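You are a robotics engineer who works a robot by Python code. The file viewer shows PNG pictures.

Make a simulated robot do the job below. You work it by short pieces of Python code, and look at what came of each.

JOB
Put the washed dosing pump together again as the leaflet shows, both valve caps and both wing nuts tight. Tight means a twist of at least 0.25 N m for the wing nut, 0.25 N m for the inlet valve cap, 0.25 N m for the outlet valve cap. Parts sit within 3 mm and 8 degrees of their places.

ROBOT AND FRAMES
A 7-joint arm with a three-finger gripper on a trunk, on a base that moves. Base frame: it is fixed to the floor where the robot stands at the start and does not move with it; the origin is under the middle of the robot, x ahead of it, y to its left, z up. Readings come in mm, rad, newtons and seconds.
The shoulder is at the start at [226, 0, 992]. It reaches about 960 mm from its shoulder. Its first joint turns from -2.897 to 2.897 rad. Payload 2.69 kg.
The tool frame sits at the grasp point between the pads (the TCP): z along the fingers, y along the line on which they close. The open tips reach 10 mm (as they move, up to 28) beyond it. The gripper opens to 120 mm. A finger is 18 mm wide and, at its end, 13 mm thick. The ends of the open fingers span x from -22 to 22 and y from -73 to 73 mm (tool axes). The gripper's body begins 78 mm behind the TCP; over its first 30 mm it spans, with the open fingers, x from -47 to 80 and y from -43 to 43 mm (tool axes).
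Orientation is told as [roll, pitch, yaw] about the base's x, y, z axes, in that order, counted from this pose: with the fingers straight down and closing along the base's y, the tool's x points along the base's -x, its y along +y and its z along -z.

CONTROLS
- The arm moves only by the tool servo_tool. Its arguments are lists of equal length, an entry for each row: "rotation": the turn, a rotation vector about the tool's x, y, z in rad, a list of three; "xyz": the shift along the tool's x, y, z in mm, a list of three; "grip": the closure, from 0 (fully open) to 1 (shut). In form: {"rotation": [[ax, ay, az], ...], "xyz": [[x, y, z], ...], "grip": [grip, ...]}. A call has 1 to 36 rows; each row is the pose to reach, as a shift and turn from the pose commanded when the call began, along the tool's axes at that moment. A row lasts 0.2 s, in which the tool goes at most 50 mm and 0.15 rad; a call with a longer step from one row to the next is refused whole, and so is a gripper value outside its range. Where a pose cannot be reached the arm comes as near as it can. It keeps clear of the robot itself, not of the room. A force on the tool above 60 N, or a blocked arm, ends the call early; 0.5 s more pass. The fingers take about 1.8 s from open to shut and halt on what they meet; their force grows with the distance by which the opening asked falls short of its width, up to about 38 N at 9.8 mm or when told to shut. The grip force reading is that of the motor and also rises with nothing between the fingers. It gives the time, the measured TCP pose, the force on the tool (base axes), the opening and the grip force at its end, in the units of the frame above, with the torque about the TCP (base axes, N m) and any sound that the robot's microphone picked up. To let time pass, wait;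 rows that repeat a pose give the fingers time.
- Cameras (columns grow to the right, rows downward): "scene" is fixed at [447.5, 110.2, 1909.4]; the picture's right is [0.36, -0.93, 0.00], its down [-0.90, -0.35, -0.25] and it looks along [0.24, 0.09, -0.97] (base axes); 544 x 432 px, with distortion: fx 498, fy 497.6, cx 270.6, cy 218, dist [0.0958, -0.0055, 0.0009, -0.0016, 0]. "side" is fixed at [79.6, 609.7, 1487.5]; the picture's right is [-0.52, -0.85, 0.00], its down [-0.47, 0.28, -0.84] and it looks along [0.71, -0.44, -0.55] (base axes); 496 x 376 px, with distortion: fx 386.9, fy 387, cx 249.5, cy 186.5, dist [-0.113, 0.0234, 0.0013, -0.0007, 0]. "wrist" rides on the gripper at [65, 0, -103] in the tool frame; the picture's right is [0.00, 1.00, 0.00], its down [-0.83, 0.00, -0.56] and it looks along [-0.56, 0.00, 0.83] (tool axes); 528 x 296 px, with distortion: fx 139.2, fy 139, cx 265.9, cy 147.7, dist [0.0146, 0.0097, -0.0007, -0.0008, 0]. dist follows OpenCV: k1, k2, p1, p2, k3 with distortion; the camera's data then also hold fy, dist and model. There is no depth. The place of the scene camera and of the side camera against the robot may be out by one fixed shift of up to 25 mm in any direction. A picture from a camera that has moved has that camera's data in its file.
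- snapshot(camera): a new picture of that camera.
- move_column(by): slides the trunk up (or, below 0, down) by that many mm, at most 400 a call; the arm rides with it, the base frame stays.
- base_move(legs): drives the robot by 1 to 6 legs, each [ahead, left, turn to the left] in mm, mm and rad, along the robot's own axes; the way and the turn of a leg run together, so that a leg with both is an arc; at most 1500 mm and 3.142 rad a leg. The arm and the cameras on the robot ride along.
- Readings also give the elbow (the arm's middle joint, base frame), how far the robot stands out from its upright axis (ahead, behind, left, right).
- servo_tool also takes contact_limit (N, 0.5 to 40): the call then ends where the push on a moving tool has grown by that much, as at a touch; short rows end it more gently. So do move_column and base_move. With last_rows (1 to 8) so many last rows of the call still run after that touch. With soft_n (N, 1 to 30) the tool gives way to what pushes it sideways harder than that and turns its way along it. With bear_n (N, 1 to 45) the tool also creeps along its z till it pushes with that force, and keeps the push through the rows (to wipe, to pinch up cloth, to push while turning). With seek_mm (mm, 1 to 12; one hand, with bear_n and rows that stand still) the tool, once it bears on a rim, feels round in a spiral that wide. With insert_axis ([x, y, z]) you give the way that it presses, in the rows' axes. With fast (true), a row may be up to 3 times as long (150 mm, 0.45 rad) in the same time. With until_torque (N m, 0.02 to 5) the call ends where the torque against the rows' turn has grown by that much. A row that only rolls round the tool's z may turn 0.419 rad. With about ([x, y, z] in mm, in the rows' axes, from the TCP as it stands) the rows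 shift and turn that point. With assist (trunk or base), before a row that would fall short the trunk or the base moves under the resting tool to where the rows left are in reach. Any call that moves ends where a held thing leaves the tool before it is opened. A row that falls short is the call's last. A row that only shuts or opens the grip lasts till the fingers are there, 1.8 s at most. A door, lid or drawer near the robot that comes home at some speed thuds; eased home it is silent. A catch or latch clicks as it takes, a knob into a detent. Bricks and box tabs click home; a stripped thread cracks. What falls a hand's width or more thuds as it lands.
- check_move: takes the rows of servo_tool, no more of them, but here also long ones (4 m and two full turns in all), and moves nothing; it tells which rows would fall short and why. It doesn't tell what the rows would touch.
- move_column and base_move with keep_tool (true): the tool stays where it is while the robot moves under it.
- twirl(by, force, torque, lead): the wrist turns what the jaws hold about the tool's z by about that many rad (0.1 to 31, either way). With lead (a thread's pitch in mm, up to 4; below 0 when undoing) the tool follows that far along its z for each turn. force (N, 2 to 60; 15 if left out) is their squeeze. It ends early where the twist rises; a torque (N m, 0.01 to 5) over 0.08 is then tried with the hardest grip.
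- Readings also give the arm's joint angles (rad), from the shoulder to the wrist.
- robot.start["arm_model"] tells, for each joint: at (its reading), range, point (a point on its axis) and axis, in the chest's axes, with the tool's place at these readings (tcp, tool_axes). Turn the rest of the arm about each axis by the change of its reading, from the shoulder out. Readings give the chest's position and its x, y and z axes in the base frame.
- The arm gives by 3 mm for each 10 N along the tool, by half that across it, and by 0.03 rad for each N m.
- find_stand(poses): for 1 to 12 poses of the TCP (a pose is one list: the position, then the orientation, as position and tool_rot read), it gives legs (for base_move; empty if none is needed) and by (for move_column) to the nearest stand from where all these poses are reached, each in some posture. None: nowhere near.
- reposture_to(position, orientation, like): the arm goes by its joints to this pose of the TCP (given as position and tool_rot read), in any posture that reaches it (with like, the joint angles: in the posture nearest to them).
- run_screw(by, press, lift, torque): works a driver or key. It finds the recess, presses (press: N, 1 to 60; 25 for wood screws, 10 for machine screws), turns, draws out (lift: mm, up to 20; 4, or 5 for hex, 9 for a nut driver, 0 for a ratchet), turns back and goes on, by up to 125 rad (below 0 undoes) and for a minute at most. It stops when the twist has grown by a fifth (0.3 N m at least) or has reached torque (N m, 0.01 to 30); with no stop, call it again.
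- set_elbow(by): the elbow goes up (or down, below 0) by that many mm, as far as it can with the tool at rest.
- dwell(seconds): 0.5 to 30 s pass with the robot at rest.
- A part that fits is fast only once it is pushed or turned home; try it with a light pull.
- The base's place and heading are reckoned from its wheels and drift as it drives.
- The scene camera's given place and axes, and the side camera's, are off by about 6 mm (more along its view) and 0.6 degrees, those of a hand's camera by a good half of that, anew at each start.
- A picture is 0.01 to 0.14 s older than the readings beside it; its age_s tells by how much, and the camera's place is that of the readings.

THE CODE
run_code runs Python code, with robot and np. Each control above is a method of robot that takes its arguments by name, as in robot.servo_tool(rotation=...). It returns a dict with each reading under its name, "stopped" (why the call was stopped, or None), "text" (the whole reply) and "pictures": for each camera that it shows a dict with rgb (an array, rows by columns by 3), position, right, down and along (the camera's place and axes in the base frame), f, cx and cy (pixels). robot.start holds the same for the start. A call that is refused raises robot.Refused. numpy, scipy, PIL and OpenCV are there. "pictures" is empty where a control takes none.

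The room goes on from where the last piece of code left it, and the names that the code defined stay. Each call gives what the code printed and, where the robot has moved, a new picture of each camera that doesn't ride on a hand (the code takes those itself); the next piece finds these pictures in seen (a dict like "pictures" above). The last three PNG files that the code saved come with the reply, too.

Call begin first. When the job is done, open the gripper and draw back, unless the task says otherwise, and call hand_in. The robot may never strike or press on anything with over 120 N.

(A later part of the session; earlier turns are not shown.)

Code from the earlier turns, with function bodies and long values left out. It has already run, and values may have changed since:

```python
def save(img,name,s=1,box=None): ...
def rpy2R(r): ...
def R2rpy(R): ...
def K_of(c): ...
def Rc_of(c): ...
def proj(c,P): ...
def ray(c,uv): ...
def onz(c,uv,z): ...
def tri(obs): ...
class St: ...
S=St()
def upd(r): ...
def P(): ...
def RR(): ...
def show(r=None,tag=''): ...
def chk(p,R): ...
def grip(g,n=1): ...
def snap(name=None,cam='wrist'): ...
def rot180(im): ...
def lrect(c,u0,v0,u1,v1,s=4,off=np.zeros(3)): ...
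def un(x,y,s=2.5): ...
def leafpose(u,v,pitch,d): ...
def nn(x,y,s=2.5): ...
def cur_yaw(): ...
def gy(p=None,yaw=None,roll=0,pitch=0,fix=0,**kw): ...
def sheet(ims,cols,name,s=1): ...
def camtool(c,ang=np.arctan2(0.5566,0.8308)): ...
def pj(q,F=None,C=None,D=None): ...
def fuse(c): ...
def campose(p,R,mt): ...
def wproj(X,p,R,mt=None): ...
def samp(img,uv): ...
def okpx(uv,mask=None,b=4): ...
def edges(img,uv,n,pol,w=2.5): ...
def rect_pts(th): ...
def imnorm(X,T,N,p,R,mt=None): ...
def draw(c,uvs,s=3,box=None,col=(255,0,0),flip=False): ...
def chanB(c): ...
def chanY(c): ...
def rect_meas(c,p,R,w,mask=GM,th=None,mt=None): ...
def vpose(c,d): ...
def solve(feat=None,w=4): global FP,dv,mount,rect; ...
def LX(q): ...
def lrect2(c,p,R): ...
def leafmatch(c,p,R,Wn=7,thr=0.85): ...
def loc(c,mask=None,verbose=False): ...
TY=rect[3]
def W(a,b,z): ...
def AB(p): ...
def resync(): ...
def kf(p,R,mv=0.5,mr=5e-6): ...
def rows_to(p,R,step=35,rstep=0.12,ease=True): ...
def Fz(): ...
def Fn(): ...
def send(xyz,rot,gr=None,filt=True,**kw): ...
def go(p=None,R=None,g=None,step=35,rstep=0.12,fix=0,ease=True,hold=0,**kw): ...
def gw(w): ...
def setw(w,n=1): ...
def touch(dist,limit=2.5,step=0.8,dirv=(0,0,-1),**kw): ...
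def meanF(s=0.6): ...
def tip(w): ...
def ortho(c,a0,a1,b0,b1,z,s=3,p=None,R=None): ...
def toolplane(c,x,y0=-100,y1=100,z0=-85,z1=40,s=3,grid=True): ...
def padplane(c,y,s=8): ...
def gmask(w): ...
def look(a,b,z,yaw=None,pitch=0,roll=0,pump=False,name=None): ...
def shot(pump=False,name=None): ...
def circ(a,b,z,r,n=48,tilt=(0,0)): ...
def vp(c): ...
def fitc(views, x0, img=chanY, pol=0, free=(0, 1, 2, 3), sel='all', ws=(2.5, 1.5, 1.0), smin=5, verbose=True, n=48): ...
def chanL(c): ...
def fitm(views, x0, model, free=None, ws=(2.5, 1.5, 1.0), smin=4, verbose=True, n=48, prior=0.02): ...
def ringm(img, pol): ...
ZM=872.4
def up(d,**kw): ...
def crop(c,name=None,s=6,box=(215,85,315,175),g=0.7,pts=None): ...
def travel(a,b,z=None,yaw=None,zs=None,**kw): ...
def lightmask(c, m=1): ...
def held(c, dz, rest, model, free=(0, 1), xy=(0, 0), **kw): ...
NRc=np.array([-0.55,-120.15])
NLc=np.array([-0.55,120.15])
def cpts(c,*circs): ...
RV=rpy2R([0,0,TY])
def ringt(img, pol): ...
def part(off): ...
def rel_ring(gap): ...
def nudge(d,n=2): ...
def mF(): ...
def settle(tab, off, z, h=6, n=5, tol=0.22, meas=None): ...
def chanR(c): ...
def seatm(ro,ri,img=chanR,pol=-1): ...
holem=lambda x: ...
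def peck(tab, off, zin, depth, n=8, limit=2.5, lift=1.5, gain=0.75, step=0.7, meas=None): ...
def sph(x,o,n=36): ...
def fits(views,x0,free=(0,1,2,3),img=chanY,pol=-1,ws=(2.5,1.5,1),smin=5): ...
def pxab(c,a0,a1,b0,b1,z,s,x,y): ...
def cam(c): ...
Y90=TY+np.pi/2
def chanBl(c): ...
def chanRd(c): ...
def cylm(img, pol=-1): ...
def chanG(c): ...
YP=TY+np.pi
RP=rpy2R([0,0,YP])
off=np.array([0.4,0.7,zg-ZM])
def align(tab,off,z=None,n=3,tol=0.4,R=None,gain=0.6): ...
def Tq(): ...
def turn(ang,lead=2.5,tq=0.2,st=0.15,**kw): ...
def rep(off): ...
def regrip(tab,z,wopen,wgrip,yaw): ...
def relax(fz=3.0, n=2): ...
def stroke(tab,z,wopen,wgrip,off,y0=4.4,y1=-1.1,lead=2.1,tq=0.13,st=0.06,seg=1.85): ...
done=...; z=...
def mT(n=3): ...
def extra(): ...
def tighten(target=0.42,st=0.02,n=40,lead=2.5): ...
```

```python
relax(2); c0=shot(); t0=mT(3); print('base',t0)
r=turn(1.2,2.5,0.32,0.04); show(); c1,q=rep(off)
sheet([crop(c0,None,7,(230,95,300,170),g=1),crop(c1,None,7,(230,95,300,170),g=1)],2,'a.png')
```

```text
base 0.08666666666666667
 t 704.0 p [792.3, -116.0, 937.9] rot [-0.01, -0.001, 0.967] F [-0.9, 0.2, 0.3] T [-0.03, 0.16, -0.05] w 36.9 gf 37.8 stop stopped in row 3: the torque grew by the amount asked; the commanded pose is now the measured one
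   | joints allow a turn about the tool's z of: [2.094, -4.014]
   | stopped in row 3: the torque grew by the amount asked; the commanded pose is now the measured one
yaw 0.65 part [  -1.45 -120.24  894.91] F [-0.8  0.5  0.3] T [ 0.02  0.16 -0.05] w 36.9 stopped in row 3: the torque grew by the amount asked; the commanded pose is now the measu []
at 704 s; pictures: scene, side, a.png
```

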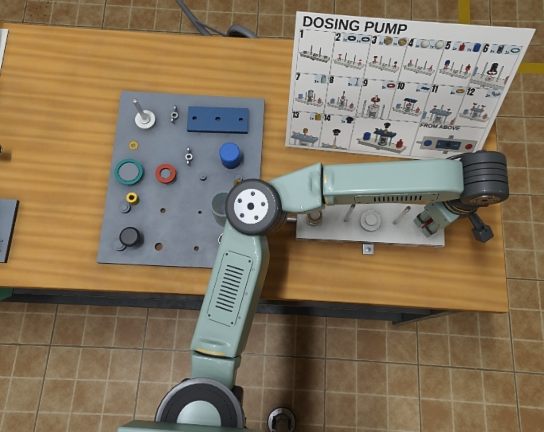

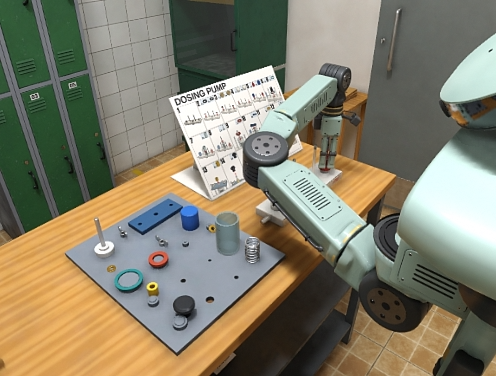

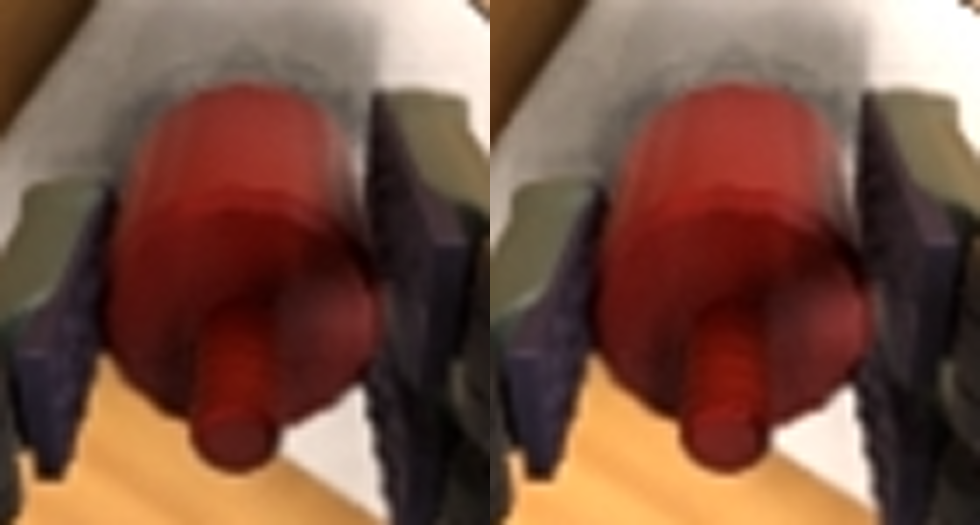

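```python
t0=mT(3); y0=cur_yaw(); r=turn(0.4,2.5,0.42,0.03); print('base',t0,'turned',y0-cur_yaw(),r['stopped'],extra())
setw(50); resync(); r=go(W(NRc[0],NRc[1],1000),step=10,contact_limit=5); gy(None,TY); setw(64)
V=[look(NRc[0]+40,NRc[1],990,pump=True),look(NRc[0]-40,NRc[1],980,pump=True)]
for v in V: v['mask']=lightmask(v,2)
xr=fitm(V,[*NRc,895,38,18.6],cylm(chanRd),free=(0,1,2))
ims=[crop(v,None,5,(220,50+30*i,310,140+30*i),g=1) for i,v in enumerate(V)]
setw(58); travel(130.3,305.6,975); r=go(W(130.3,305.6,950),RV,step=8,contact_limit=4); assert not r['stopped']
r=go(W(130.3,305.6,918),RV,step=4,contact_limit=4); assert not r['stopped']
c=shot(); c['mask']=lightmask(c); print(AB(c['p'])); x=fitm([c],[130.3,306.4,ZM,44,21.5],cylm(chanBl),free=(0,1,3))
ims.append(crop(c,None,5,(220,85,310,175))); sheet(ims,3,'a.png')
```

```text
base -0.03 turned 0.10199999999999998 stopped in row 5: the torque grew by the amount asked; the commanded pose is now the measured one ['stopped in row 5: the torque grew by the amount asked; the commanded pose is now the measured one']
fit [   0.07 -119.91  894.33   38.     18.6 ] n 97 med 0.17
[129.975 305.922 917.9  ]
fit [129.93 306.47 872.4   43.82  21.5 ] n 51 med 0.12
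at 729 s; pictures: scene, side, a.png
```

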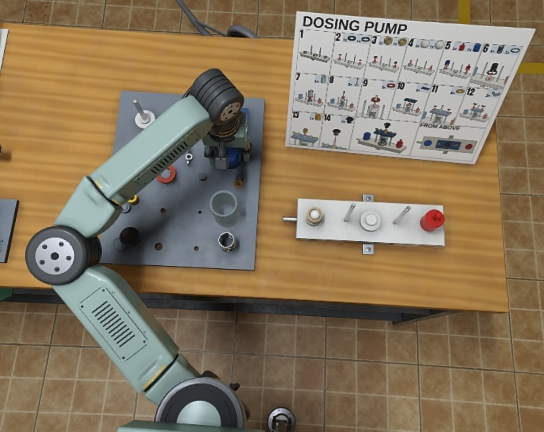

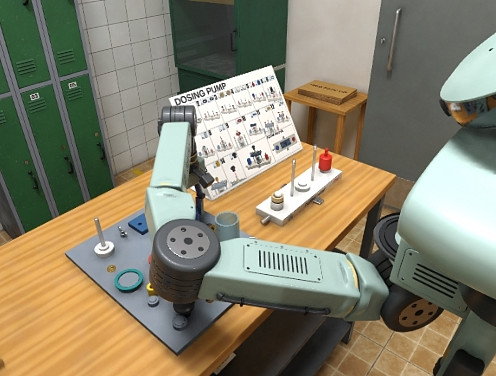

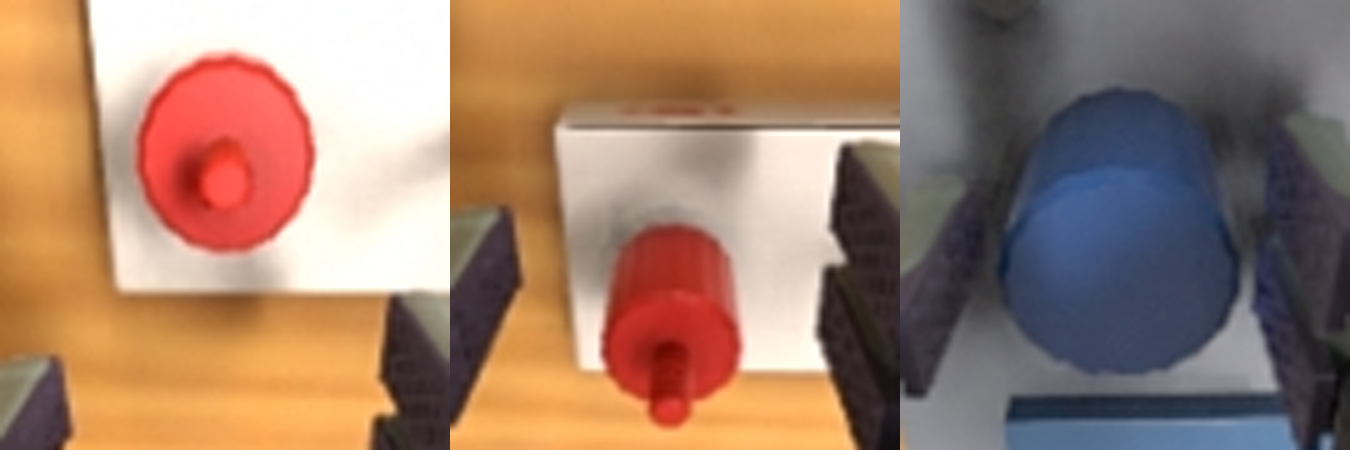

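```python
setw(49); setw(39,2); setw(31,2); show(); c=shot(); zg=c['p'][2]; print(zg)
up(8,step=2); r=up(70,step=12,contact_limit=5)
travel(NLc[0],NLc[1]-1,1005,zs=1060); c=shot(True)
def chanRR(c):
    if 'RR' not in c: c['RR']=c['rgb'][...,0].astype(float)
    return c['RR']
o,x=held(c,zg-ZM,[44,21.6],cylm(chanRR,1),free=(0,1,3),smin=10); print(o)
ims=[crop(c,None,5,(220,85,310,175),pts=cpts(c,(*x[:3],x[4]),(x[0],x[1],x[2]+x[3],x[4])))]
off=np.array([0.5*o[0],0.5*(o[1]+0.7),zg-ZM])
gy(W(NLc[0],NLc[1]+1,1005),YP,fix=1); show()
c=align(NLc,off,940+off[2],R=RP,tol=0.6)
hit=touch(15,limit=2.5,step=1); c,q=part(off); print(hit,q)
if not hit:
    nudge((0.5*(NLc[0]-q[0]),0.5*(NLc[1]-q[1]),0),1)
    hit=touch(15,limit=2.5,step=0.8); c,q=part(off); print(hit,q)
if not hit:
    nudge((0.5*(NLc[0]-q[0]),0.5*(NLc[1]-q[1]),0),1)
    hit=touch(18,limit=2.5,step=0.7); c,q=part(off); print(hit,q)
show(); ims.append(crop(c,None,5,(220,85,310,175))); sheet(ims,2,'a.png')
```

```text
t 731.6 p [785.4, 330.3, 917.8] rot [0.001, -0.001, 0.313] F [-0.5, -0.6, 0.2] T [0.05, 0.02, -0.03] w 42.1 gf 36.4 stop None
   | mean force: [0.0, 0.1, 0.11]
   | joints allow a turn about the tool's z of: [0.698, -5.411]
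917.8466567229411
fit [ -0.57 119.31 960.03  44.89  21.6 ] n 34 med 0.14
[ 0.287  0.459 45.448]
 t 750.5 p [719.7, 113.6, 1005.0] rot [-0.002, -0.002, -2.829] F [-0.5, -0.3, -0.8] T [0.0, -0.03, 0.0] w 42.1 gf 36.4 stop None
   | joints allow a turn about the tool's z of: [4.363, -1.745]
  align: part [  0.13 120.75 940.38] err [-0.68 -0.6 ] rpy [   -0.3    -1.8 -2827.5]
  align: part [ -0.46 120.65 939.76] err [-0.09 -0.5 ] rpy [    0.6    -1.6 -2826.4]
False [ -0.831 120.394 925.829]
False [ -1.17  120.04  910.145]
True [  0.078 119.924 901.109]
 t 764.3 p [720.0, 113.8, 946.5] rot [0.003, -0.002, -2.829] F [0.4, -0.6, 0.6] T [-0.03, 0.02, 0.0] w 42.1 gf 36.3 stop stopped in row 14: the force on the tool changed by as much as was asked; the commanded pose now lies on the row's line, as far along as the tool got
   | joints allow a turn about the tool's z of: [4.363, -1.745]
   | stopped in row 14: the force on the tool changed by as much as was asked; the commanded pose now lies on the row's line, as far along as the tool got
at 764 s; pictures: scene, side, a.png
```

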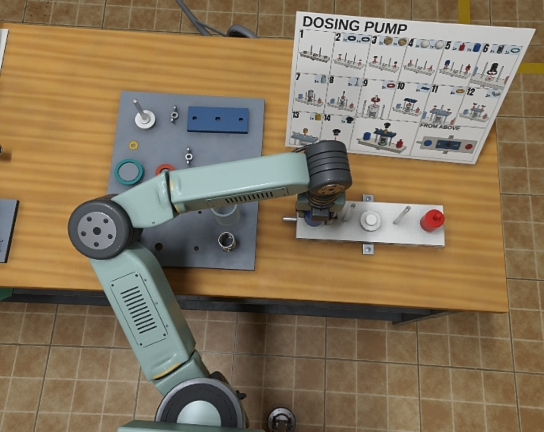

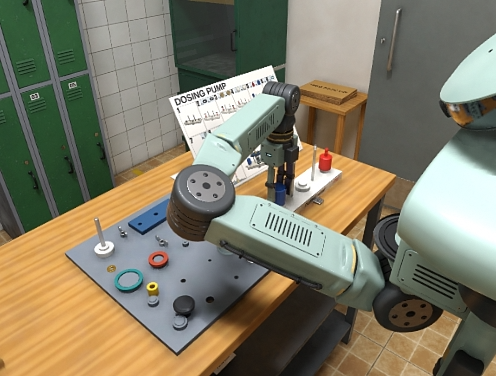

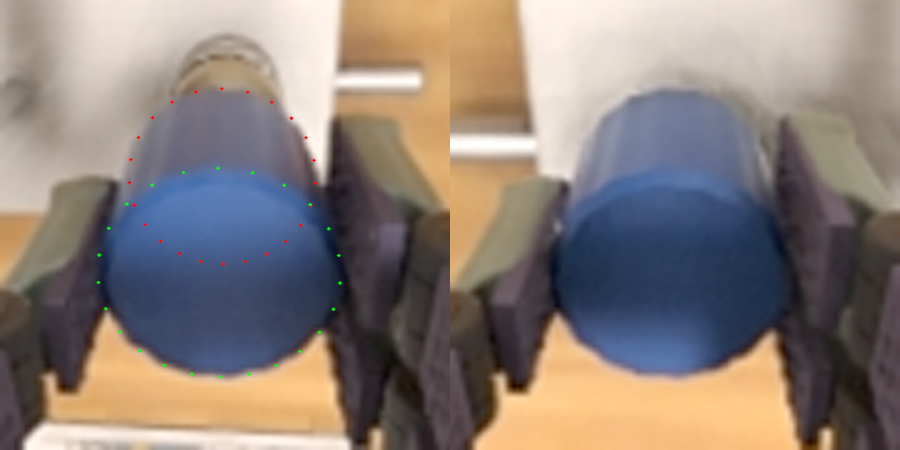

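```python
nudge((0,0,-1.6),2); print(mF()); rep(off)
done=False
for i in range(4):
    r=turn(1.02,2.5,0.15,0.1); c,q=rep(off)
    if r['stopped'] or Fn()>15: done=True; break
    if np.linalg.norm(S.r['wrist_force'][:2])>4: relax(4)
z=944.5
if not done:
    for k in range(4):
        done=stroke(NLc,z,53,30,off,y0=4.5,y1=-0.95,lead=2.5); z-=2.2
        if done: break
print(done); show()
```

```text
[ 0.316 -2.395  2.45 ]
yaw 3.14 part [  0.35 119.59 901.06] F [ 0.5 -3.4  2.5] T [-0.04  0.07  0.06] w 42.1  []
yaw 2.13 part [ -0.09 119.46 900.35] F [ 0.8 -1.5  3.5] T [0.01 0.04 0.06] w 42.1  []
yaw 1.11 part [ -0.08 120.34 900.61] F [ 1.3 -1.8  4.1] T [0.01 0.06 0.06] w 42.3  []
yaw 0.09 part [  0.61 120.45 900.27] F [ 0.5 -0.1  4.8] T [0.04 0.03 0.07] w 42.0  []
yaw -0.94 part [  0.71 120.8  899.83] F [ 0.1 -0.1  3. ] T [0.05 0.02 0.04] w 42.0  []
  regrip F [ 1.868 -0.723  0.78 ] w 42.8 gf 37.7
yaw 4.50 part [  0.48 119.1  899.34] F [0.8 0.4 2.6] T [0.01 0.02 0.05] w 42.8  []
yaw 2.65 part [ -0.84 118.96 899.07] F [0.3 1.7 5.6] T [0.02 0.03 0.03] w 42.8  []
yaw 0.79 part [  0.16 120.07 898.23] F [-0.4  0.8  2.5] T [-0.01  0.03  0.04] w 42.8  []
yaw -0.95 part [  0.11 119.62 897.5 ] F [0.6 0.4 3.6] T [-0.18  0.02  0.03] w 42.8  []
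  regrip F [ 0.433 -0.319 -0.01 ] w 43.0 gf 37.5
yaw 4.50 part [  0.2  119.3  896.38] F [ 0.3 -0.3  2.3] T [ 0.01  0.05 -0.04] w 43.0  []
yaw 2.66 part [ -0.17 120.37 895.83] F [-0.4  3.9  1.4] T [ 0.34 -0.06  0.04] w 43.0  []
yaw 0.80 part [ -0.29 118.81 896.16] F [-0.5 -1.2  3. ] T [ 0.   -0.25  0.05] w 43.0  []
yaw -0.95 part [ -0.41 119.73 894.76] F [-0.2 -0.3  2.5] T [ 0.05 -0.02  0.07] w 43.0  []
  regrip F [0.012 0.038 0.12 ] w 42.6 gf 37.9
yaw 4.50 part [  0.97 120.6  894.54] F [ 3.3 -0.8  1.9] T [ 0.04 -0.03  0.01] w 42.6  []
yaw 2.65 part [  0.12 118.52 894.06] F [ 0.8 -0.5  4.9] T [-0.01  0.01  0.05] w 42.6  []
yaw 0.85 part [ -0.9  118.97 893.71] F [ 0.3 -1.5  1.3] T [-0.06  0.22 -0.04] w 42.6 stopped in row 31: the torque grew by the amount asked; the commanded pose is now the meas []
True
 t 881.6 p [719.7, 112.2, 939.2] rot [-0.002, 0.0, 1.16] F [0.7, -1.3, 1.3] T [-0.12, 0.19, -0.04] w 42.6 gf 37.8 stop stopped in row 31: the torque grew by the amount asked; the commanded pose is now the measured one
   | joints allow a turn about the tool's z of: [2.094, -4.014]
   | stopped in row 31: the torque grew by the amount asked; the commanded pose is now the measured one
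at 882 s; pictures: scene, side
```

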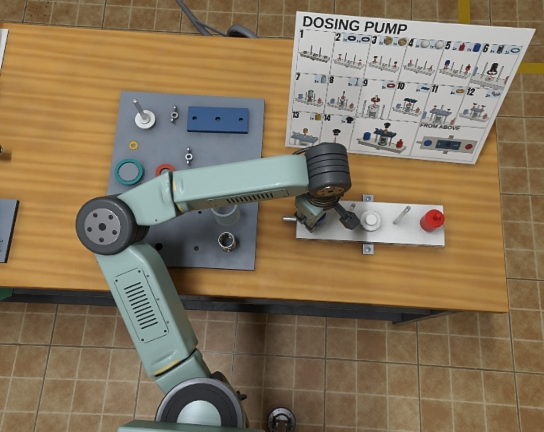

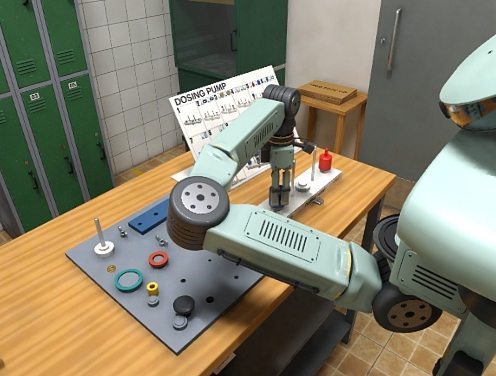

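```python
def ramp(levels=(0.25,0.35,0.45),lead=2.5,mx=0.8,st=0.03):
    for L in levels:
        t0=mT(3); y0=cur_yaw(); r=turn(mx,lead,max(0.08,L-t0),st)
        print('level',L,'base %.2f'%t0,'turned %.3f'%(y0-cur_yaw()),'yaw %.3f'%(cur_yaw()-TY),'w',S.r['gripper_width'],'F',S.r['wrist_force'],extra())
        if not r['stopped']: return False
    return True
print(ramp())
```

```text
level 0.25 base -0.01 turned 0.313 yaw 0.533 w 42.0 F [0.7, 0.4, 0.4] ['stopped in row 12: the torque grew by the amount asked; the commanded pose is now the measured one']
level 0.35 base -0.08 turned 0.266 yaw 0.269 w 42.0 F [-0.2, -0.3, -0.6] ['stopped in row 11: the torque grew by the amount asked; the commanded pose is now the measured one']
level 0.45 base -0.09 turned 0.182 yaw 0.094 w 42.0 F [1.0, 0.1, 0.1] ['stopped in row 8: the torque grew by the amount asked; the commanded pose is now the measured one']
True
at 897 s; pictures: scene, side
```

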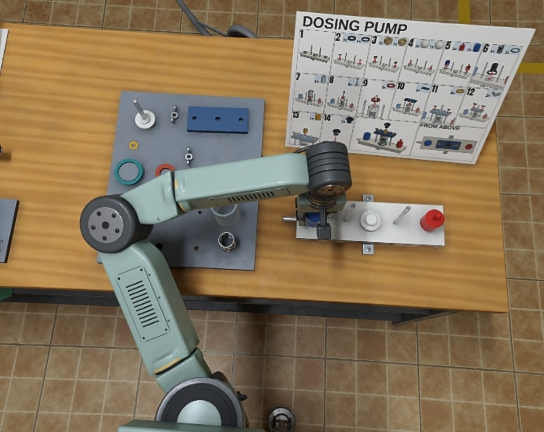

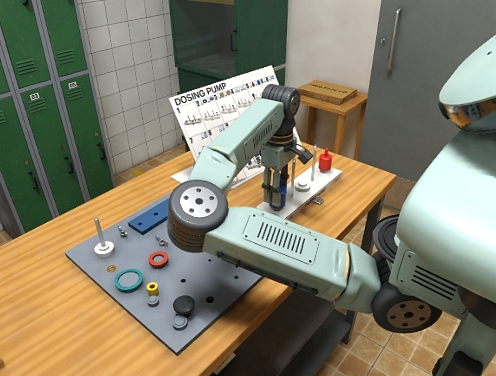

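```python
setw(54); resync(); r=go(W(NLc[0],NLc[1],1000),step=10,contact_limit=5); setw(50)
travel(NRc[0],NRc[1]-0.5,985,yaw=TY+1.0,zs=1055); r=go(W(NRc[0],NRc[1]-0.5,937),step=5,contact_limit=4); assert not r['stopped']
setw(43); setw(25,2); relax(1.5); print(ramp((0.46,),mx=0.5))
setw(50); resync(); r=go(W(NRc[0],NRc[1],1000),step=10,contact_limit=5); go(W(NRc[0],NRc[1],1050)); gy(W(0,0,1050),TY); setw(120)
CV=[look(0,0,1015,pump=True),look(55,0,1015,pump=True),look(-45,0,1015,pump=True),look(0,0,1020,yaw=Y90,pump=True),look(0,50,1020,yaw=Y90,pump=True),look(0,-50,1020,yaw=Y90,pump=True)]
sheet([ortho(c,-45,45,-70,70,895,4) for c in CV],3,'a.png')
```

```text
level 0.46 base 0.03 turned 0.050 yaw 0.952 w 36.3 F [-1.0, 0.4, -1.0] ['stopped in row 3: the torque grew by the amount asked; the commanded pose is now the measured one']
True
at 935 s; pictures: scene, side, a.png
```

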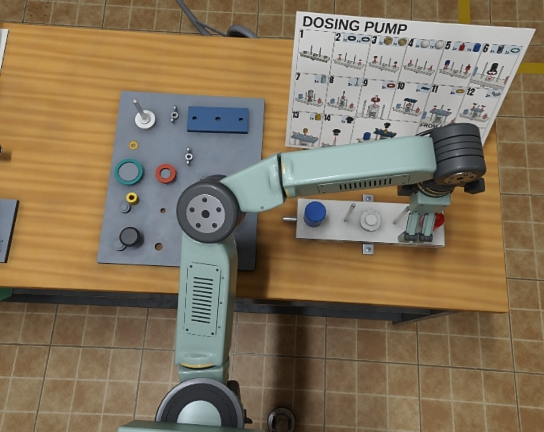

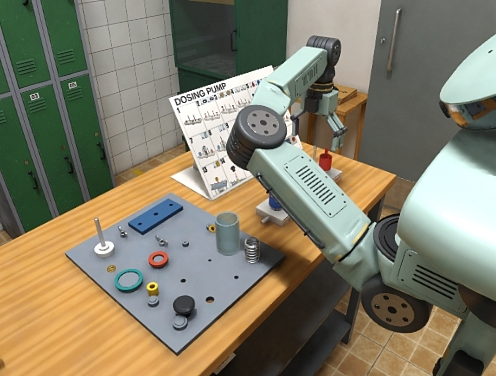

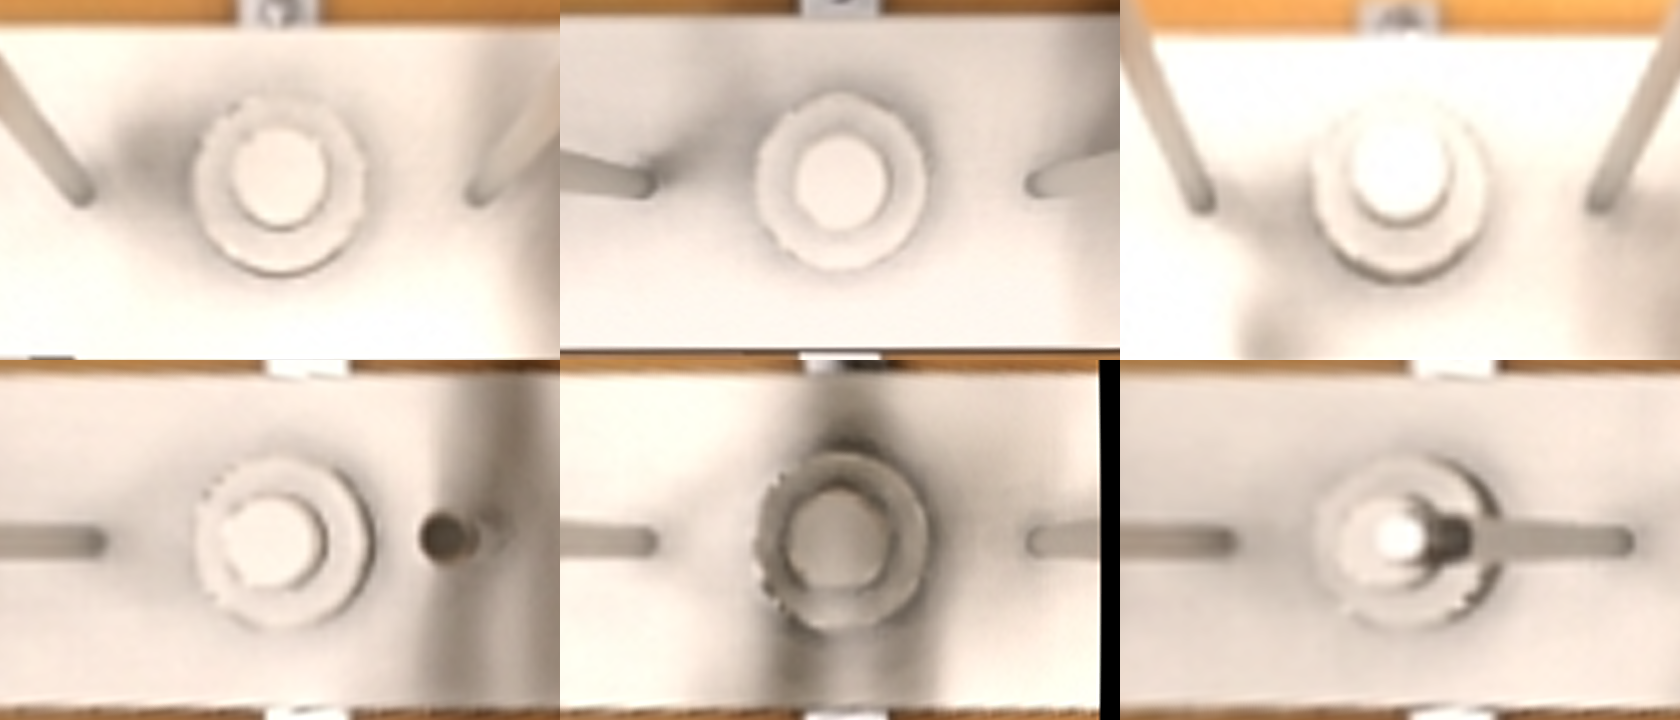

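```python
cb=fitc(CV[:5],[-0.5,0,894,22],pol=0,smin=3); cb2=fitc(CV[:5],[-0.5,0,902,11.7],pol=-1,smin=3)
def rodbox(c,b,z,s=12,r=14):
    u=wproj(W(-0.5,b,z),*vp(c))[0]; x0,y0=int(round(u[0]))-r,int(round(u[1]))-r
    if x0<0 or y0<0 or x0+2*r>528 or y0+2*r>296: return np.zeros((2*r*s,2*r*s,3),np.uint8)
    return draw(c,cpts(c,(-0.5,b,z,3.5)),s,(x0,y0,x0+2*r,y0+2*r))
sheet([rodbox(c,b,995,10) for b in (52,-52) for c in CV],6,'a.png')
```

```text
fit [ -0.4    0.16 893.41  21.59] n 232 med 0.22
fit [ -0.75   0.2  901.45  11.17] n 226 med 0.22
at 935 s; pictures: a.png
```

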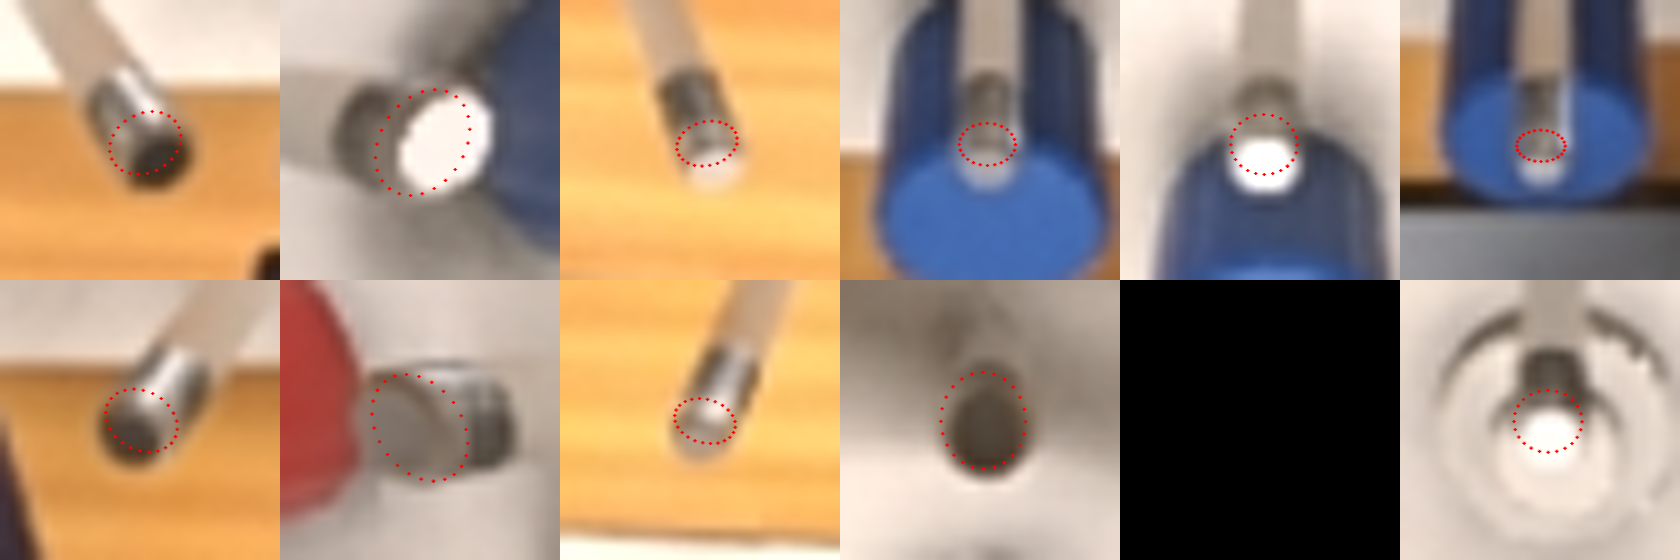

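```python
def boxpx(c,b,z,x,y,s=10,r=14):
    u=wproj(W(-0.5,b,z),*vp(c))[0]; return (int(round(u[0]))-r+(x+.5)/s-.5,int(round(u[1]))-r+(y+.5)/s-.5)
RODS={}
for b,l in ((52,[(0,156,163),(1,165,143),(2,156,170),(3,148,168),(4,145,168),(5,140,169)]),(-52,[(0,132,157),(1,120,152),(2,137,160),(3,147,152),(5,148,156)])):
    X,e=tri([(cam(CV[i]),boxpx(CV[i],b,995,x,y)) for i,x,y in l]); RODS[b]=AB(X); print(AB(X),e)
setw(84); travel(86,522,940,zs=1050)
TV=[shot(),look(125,522,940),look(60,522,940),look(86,445,940),look(125,445,940),look(55,445,945)]
travel(-63,303,1000,zs=1010); SV=[shot(),look(-15,303,1000),look(-90,303,985)]
sheet([ortho(c,51,121,487,557,884,5) for c in TV[:3]]+[ortho(c,51,121,410,480,884,5) for c in TV[3:]]+[ortho(c,-98,-28,268,338,929,5) for c in SV],3,'a.png')
```

```text
[ -0.627  51.956 999.48 ] [array([ 0.2, -0.1]), array([-0.1,  0.3]), array([-0. , -0.2]), array([-0.1,  0. ]), array([-0.1, -0.4]), array([0.1, 0.3])]
[ -0.625 -51.829 998.565] [array([-0.1, -0.1]), array([ 0.2, -0.2]), array([0., 0.]), array([-0.3, -0.4]), array([0. , 0.2])]
at 958 s; pictures: scene, side, a.png
```

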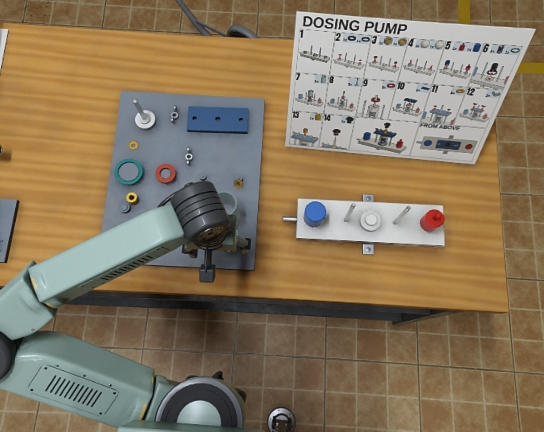

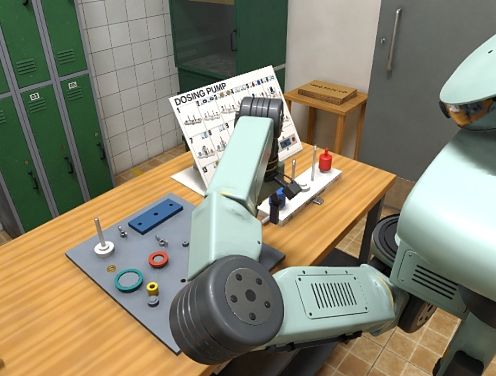

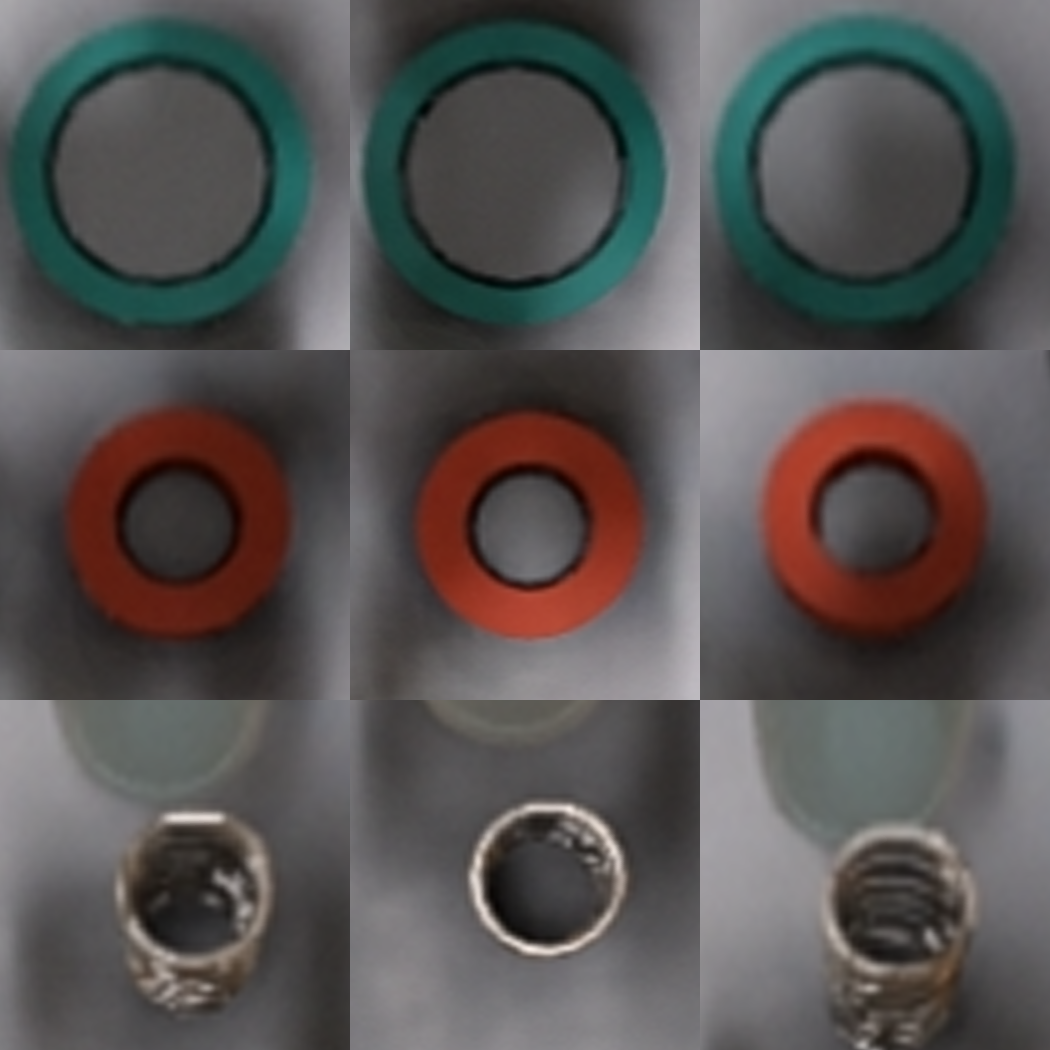

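```python
def chanT(c):
    if 'T' not in c: f=c['rgb'].astype(float); c['T']=150*(f[...,1]-f[...,0])/(f[...,1]+f[...,0]+30)
    return c['T']
for v in TV+SV: v['mask']=lightmask(v,2)
tg=fitm(TV[:3],[86.5,524.5,880.5,3.5,30],cylm(chanT))
fitm(TV[:3],[86.5,524.5,884,22],lambda x:[(*x[:4],'all',-1,chanL)])
rr=fitm(TV[3:],[86.5,444.5,880.5,6,22.3],cylm(chanRd))
fitm(TV[3:],[86.5,444.5,884,11],lambda x:[(*x[:4],'all',-1,chanL)])
sp=fitm(SV,[-63.5,298.5,930,16,13.3],lambda x:[(x[0],x[1],x[2],x[3],'far',-1,chanY),(x[0],x[1],x[2],x[4],'all',1,chanY)])
ims=[]
for c,x,z in ((TV[2],tg,880),(TV[5],rr,880),(SV[2],sp,900)):
    u=wproj(W(x[0],x[1],z),*vp(c))[0].astype(int); ims.append(crop(c,None,6,(u[0]-36,u[1]-36,u[0]+36,u[1]+36),g=0.6))
sheet(ims,3,'a.png')
```

```text
fit [ 85.64 524.55 882.16   4.34  29.51] n 140 med 0.19
fit [ 85.81 524.55 885.97  20.92] n 148 med 0.18
fit [ 85.95 444.5  883.19   3.53  22.63] n 145 med 0.23
fit [ 84.73 444.55 888.16  10.4 ] n 143 med 0.19
fit [-62.65 298.12 919.47  16.15  14.15] n 219 med 0.2
at 958 s; pictures: a.png
```

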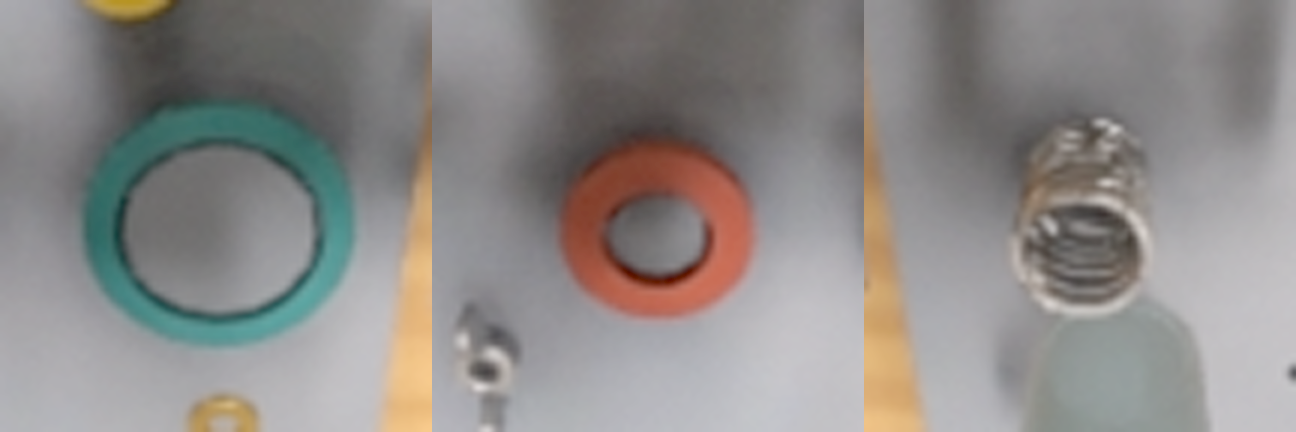

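```python
Y47=TY+0.82; R47=rpy2R([0,0,Y47])
setw(71); travel(85.7,523.9,930,zs=1010); r=go(W(85.7,523.9,880+tip(60)),RV,step=4,contact_limit=4); assert not r['stopped']
c=shot(); c['mask']=lightmask(c); print(AB(c['p'])); x=fitm([c],tg,cylm(chanT),free=(0,1))
setw(65); setw(54,2); show(); c=shot(); zg=c['p'][2]; print(zg)
r=up(12,step=1.5,contact_limit=4); show(); up(30)
travel(-0.5,0,1040,yaw=Y47,zs=1050); c=shot(True)
o,x=held(c,zg-882,[4,29.8,22.8,0,0],ringt(chanRR,1),free=(0,1,3,4,5),smin=10); print(o)
o2,x2=held(c,zg-882,[4,29.8,22.8,0,0],ringt(chanRR,1),free=(0,1,2,3,5),smin=10); print(o2)
crop(c,'a.png',6,(205,70,325,180),pts=cpts(c,(x[0],x[1],x[2]+x[3],x[4]),(x[0],x[1],x[2]+x[3],x[5])));
```

```text
[ 85.922 524.103 905.44 ]
fit [ 84.78 525.78 882.16   4.34  29.51] n 49 med 0.15
 t 968.1 p [675.8, 524.3, 905.4] rot [-0.002, 0.0, 0.318] F [0.6, 0.3, 0.4] T [-0.01, 0.01, -0.01] w 58.8 gf 15.8 stop None
   | mean force: [0.12, 0.04, 0.34]
   | joints allow a turn about the tool's z of: [0.175, -3.665]
905.4933664517887
 t 971.1 p [677.0, 522.3, 917.6] rot [-0.002, 0.0, 0.318] F [0.5, 0.0, -0.1] T [0.03, 0.01, -0.01] w 58.8 gf 16.3 stop None
   | joints allow a turn about the tool's z of: [0.175, -3.316]
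fit [  -1.27   -0.01 1016.55    3.93   29.88   23.28    0.      0.  ] n 89 med 0.11
[-0.056  1.042 23.498]
fit [  -1.4    -0.14 1016.91    3.92   29.8    23.22    0.      0.  ] n 89 med 0.11
[ 0.126  1.049 23.134]
at 979 s; pictures: scene, side, a.png
```

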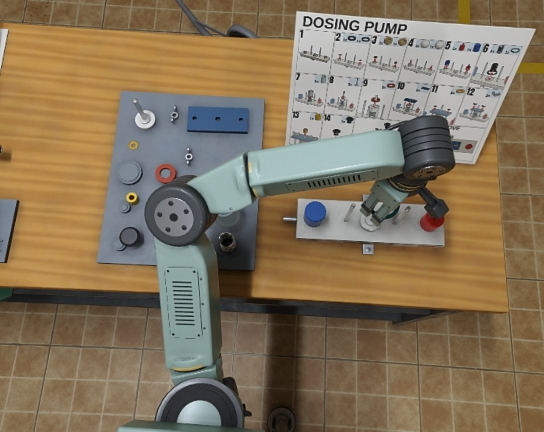

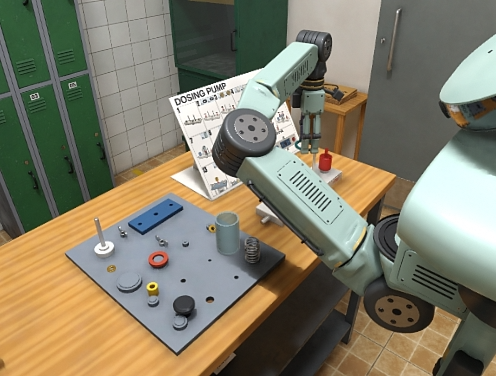

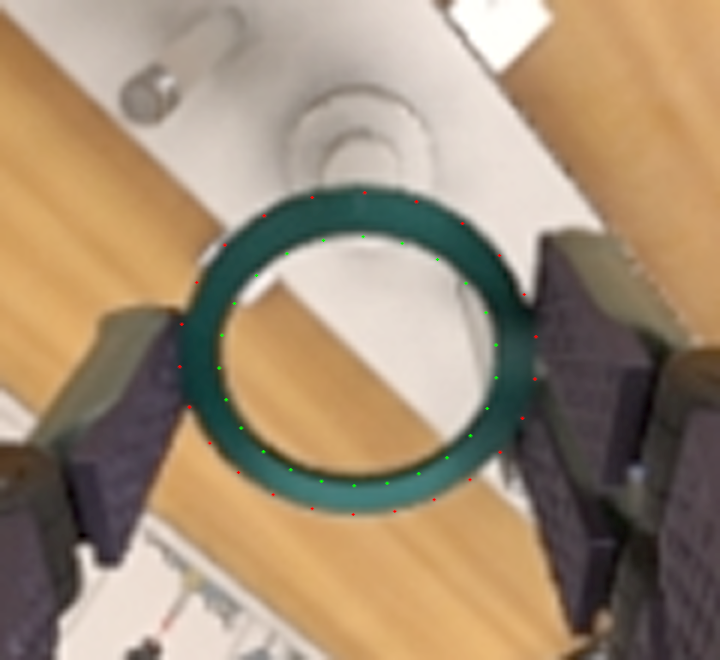

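```python
off=np.array([0.0,0.9,23.3]); CC=np.array([-0.55,0.05])
r=go(W(-0.5,-0.5,935),R47,step=5,contact_limit=3); assert not r['stopped']
c=shot(True); ims=[crop(c,None,1.4,(0,0,528,296),g=1)]
hit=touch(14,limit=2.5,step=1); assert not hit
c=align(CC,off,None,R=R47,tol=0.5)
hit=touch(16,limit=2,step=0.7); c,q=part(off); print(hit,q); show()
save(ims[0],'a.png'); crop(c,'b.png',5,(205,70,325,180));
```

```text
align: part [ -1.1   -0.91 897.98] err [0.55 0.96] rpy [   1.8   -0.4 1136.1]
  align: part [ -1.31  -0.91 898.  ] err [0.76 0.96] rpy [   1.7   -0.6 1135.8]
  align: part [  0.58   0.21 896.54] err [-1.13 -0.16] rpy [   2.5   -2.1 1136.4]
  align: part [  0.53   0.14 896.53] err [-1.08 -0.09] rpy [   2.7   -2.4 1137. ]
True [ -0.28   -1.25  894.084]
 t 992.0 p [757.0, -2.4, 917.5] rot [0.001, -0.003, 1.135] F [0.3, 0.5, 0.1] T [-0.01, -0.01, 0.01] w 58.8 gf 15.6 stop stopped in row 7: the force on the tool changed by as much as was asked; the commanded pose now lies on the row's line, as far along as the tool got
   | joints allow a turn about the tool's z of: [2.269, -3.84]
   | stopped in row 7: the force on the tool changed by as much as was asked; the commanded pose now lies on the row's line, as far along as the tool got
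at 992 s; pictures: scene, side, a.png, b.png
```

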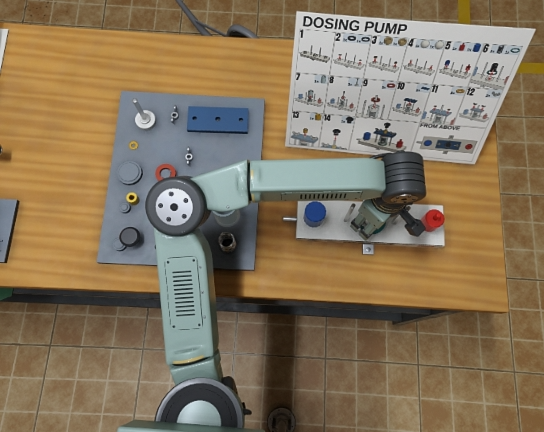

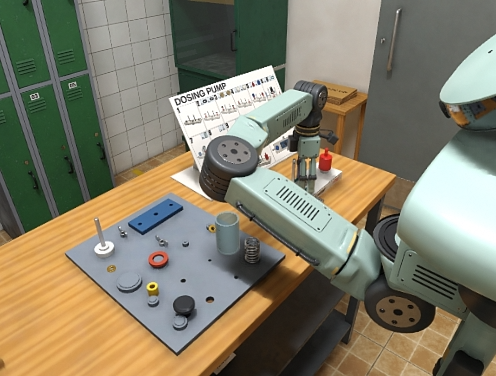

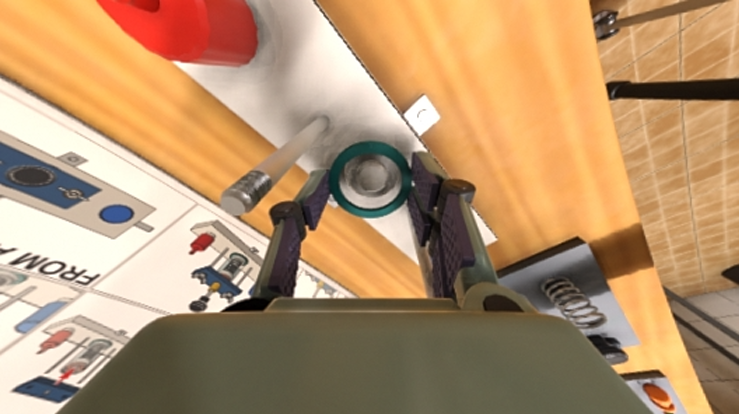

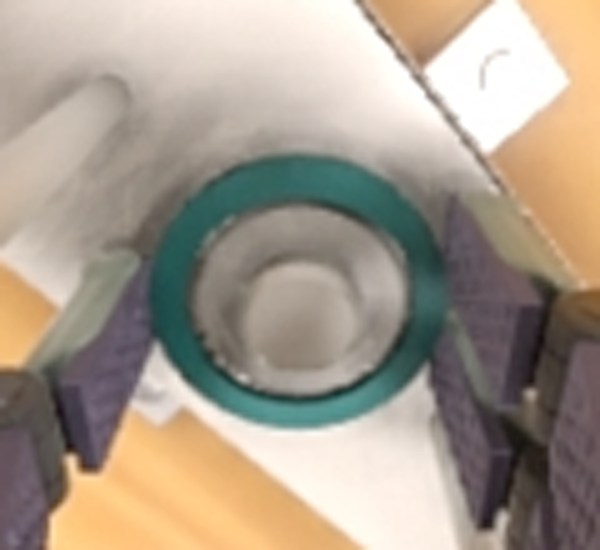

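```python
def meas_g():
    c,q=part(off); c2=dict(c); c2['mask']=lightmask(c)
    x=fitc([c2],[*CC,901.5,11.3],pol=-1,free=(0,1),smin=3,verbose=False)
    print('    boss seen at',x[:2].round(2))
    q=q.copy(); q[:2]-=0.5*(x[:2]-CC); return c,q
ok,c,q=peck(CC,off,891,12,limit=2,meas=meas_g); print(ok); show()
crop(c,'b.png',5,(205,70,325,180));
```

```text
boss seen at [-1.24 -1.35]
  peck 0 part [  0.07  -0.55 894.09] err [-0.62  0.6 ] F [0.3 0.5 0.1] w 58.8
    boss seen at [-1.48 -0.9 ]
  peck 1 part [ -1.19  -0.12 894.58] err [0.64 0.17] F [ 0.3 -0.2 -0.3] w 58.8
    boss seen at [-1.65  0.13]
  peck 2 part [ -0.18   1.27 888.12] err [-0.37 -1.22] F [ 0.3 -0.4  1.4] w 58.8
True
 t 998.2 p [755.2, -0.0, 911.3] rot [0.001, -0.003, 1.135] F [0.3, -0.4, 1.4] T [-0.04, 0.0, -0.03] w 58.8 gf 15.5 stop stopped in row 14: the force on the tool changed by as much as was asked; the commanded pose now lies on the row's line, as far along as the tool got
   | joints allow a turn about the tool's z of: [2.269, -3.84]
   | stopped in row 14: the force on the tool changed by as much as was asked; the commanded pose now lies on the row's line, as far along as the tool got
at 998 s; pictures: scene, side, b.png
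```

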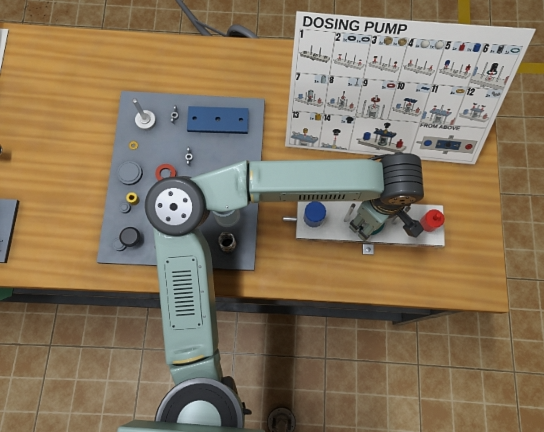

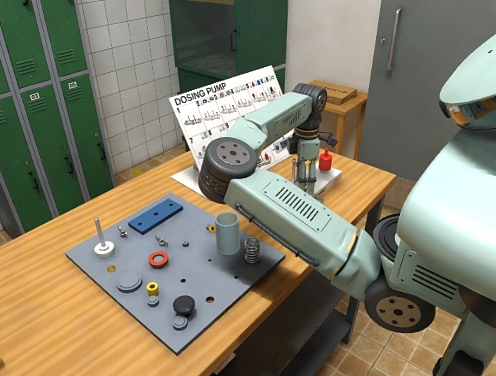

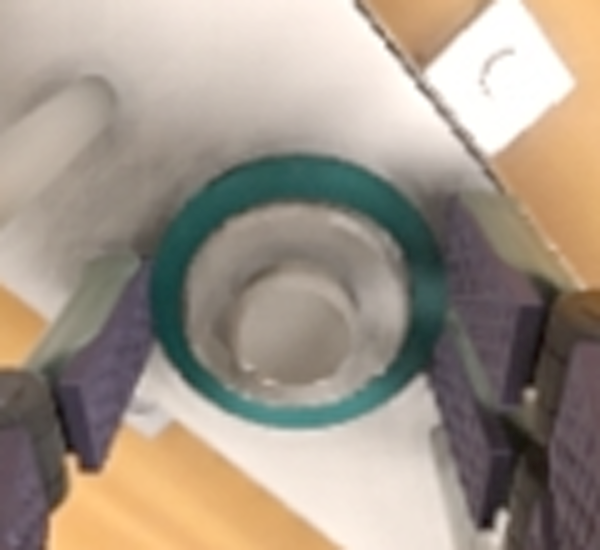

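```python
nudge((0,-0.6,0),1); hit=touch(4,limit=2,step=0.5); c,q=part(off); print(hit,q); show()
nudge((0,0,0.6),1); setw(68); show(); r=go(W(-0.5,-0.5,1035),R47,step=8,contact_limit=3); assert not r['stopped']
gy(None,TY); setw(120)
V=[look(50,0,1015,pump=True),look(-45,0,1015,pump=True),look(0,0,1015,pump=True)]
fitm(V,[*CC,882.6,4,29.8],cylm(chanRR,1),free=(0,1,2))
sheet([ortho(c,-40,40,-40,40,886.5,5) for c in V],3,'a.png')
```

```text
True [ -0.356  -0.018 888.1  ]
 t 1000.0 p [757.1, -1.6, 911.4] rot [0.001, -0.003, 1.133] F [0.1, -0.9, -0.6] T [-0.02, -0.01, 0.01] w 58.8 gf 16.0 stop stopped in row 3: the force on the tool changed by as much as was asked; the commanded pose now lies on the row's line, as far along as the tool got
   | joints allow a turn about the tool's z of: [2.269, -3.84]
   | stopped in row 3: the force on the tool changed by as much as was asked; the commanded pose now lies on the row's line, as far along as the tool got
 t 1001.3 p [756.2, -1.8, 912.3] rot [0.001, -0.003, 1.135] F [0.6, -0.2, 0.8] T [-0.02, -0.05, 0.04] w 67.9 gf 0.1 stop None
   | mean force: [-0.09, 0.15, 0.28]
   | joints allow a turn about the tool's z of: [2.269, -3.84]
fit [ -0.43   0.18 883.69   4.    29.8 ] n 147 med 0.1
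at 1015 s; pictures: scene, side, a.png
```

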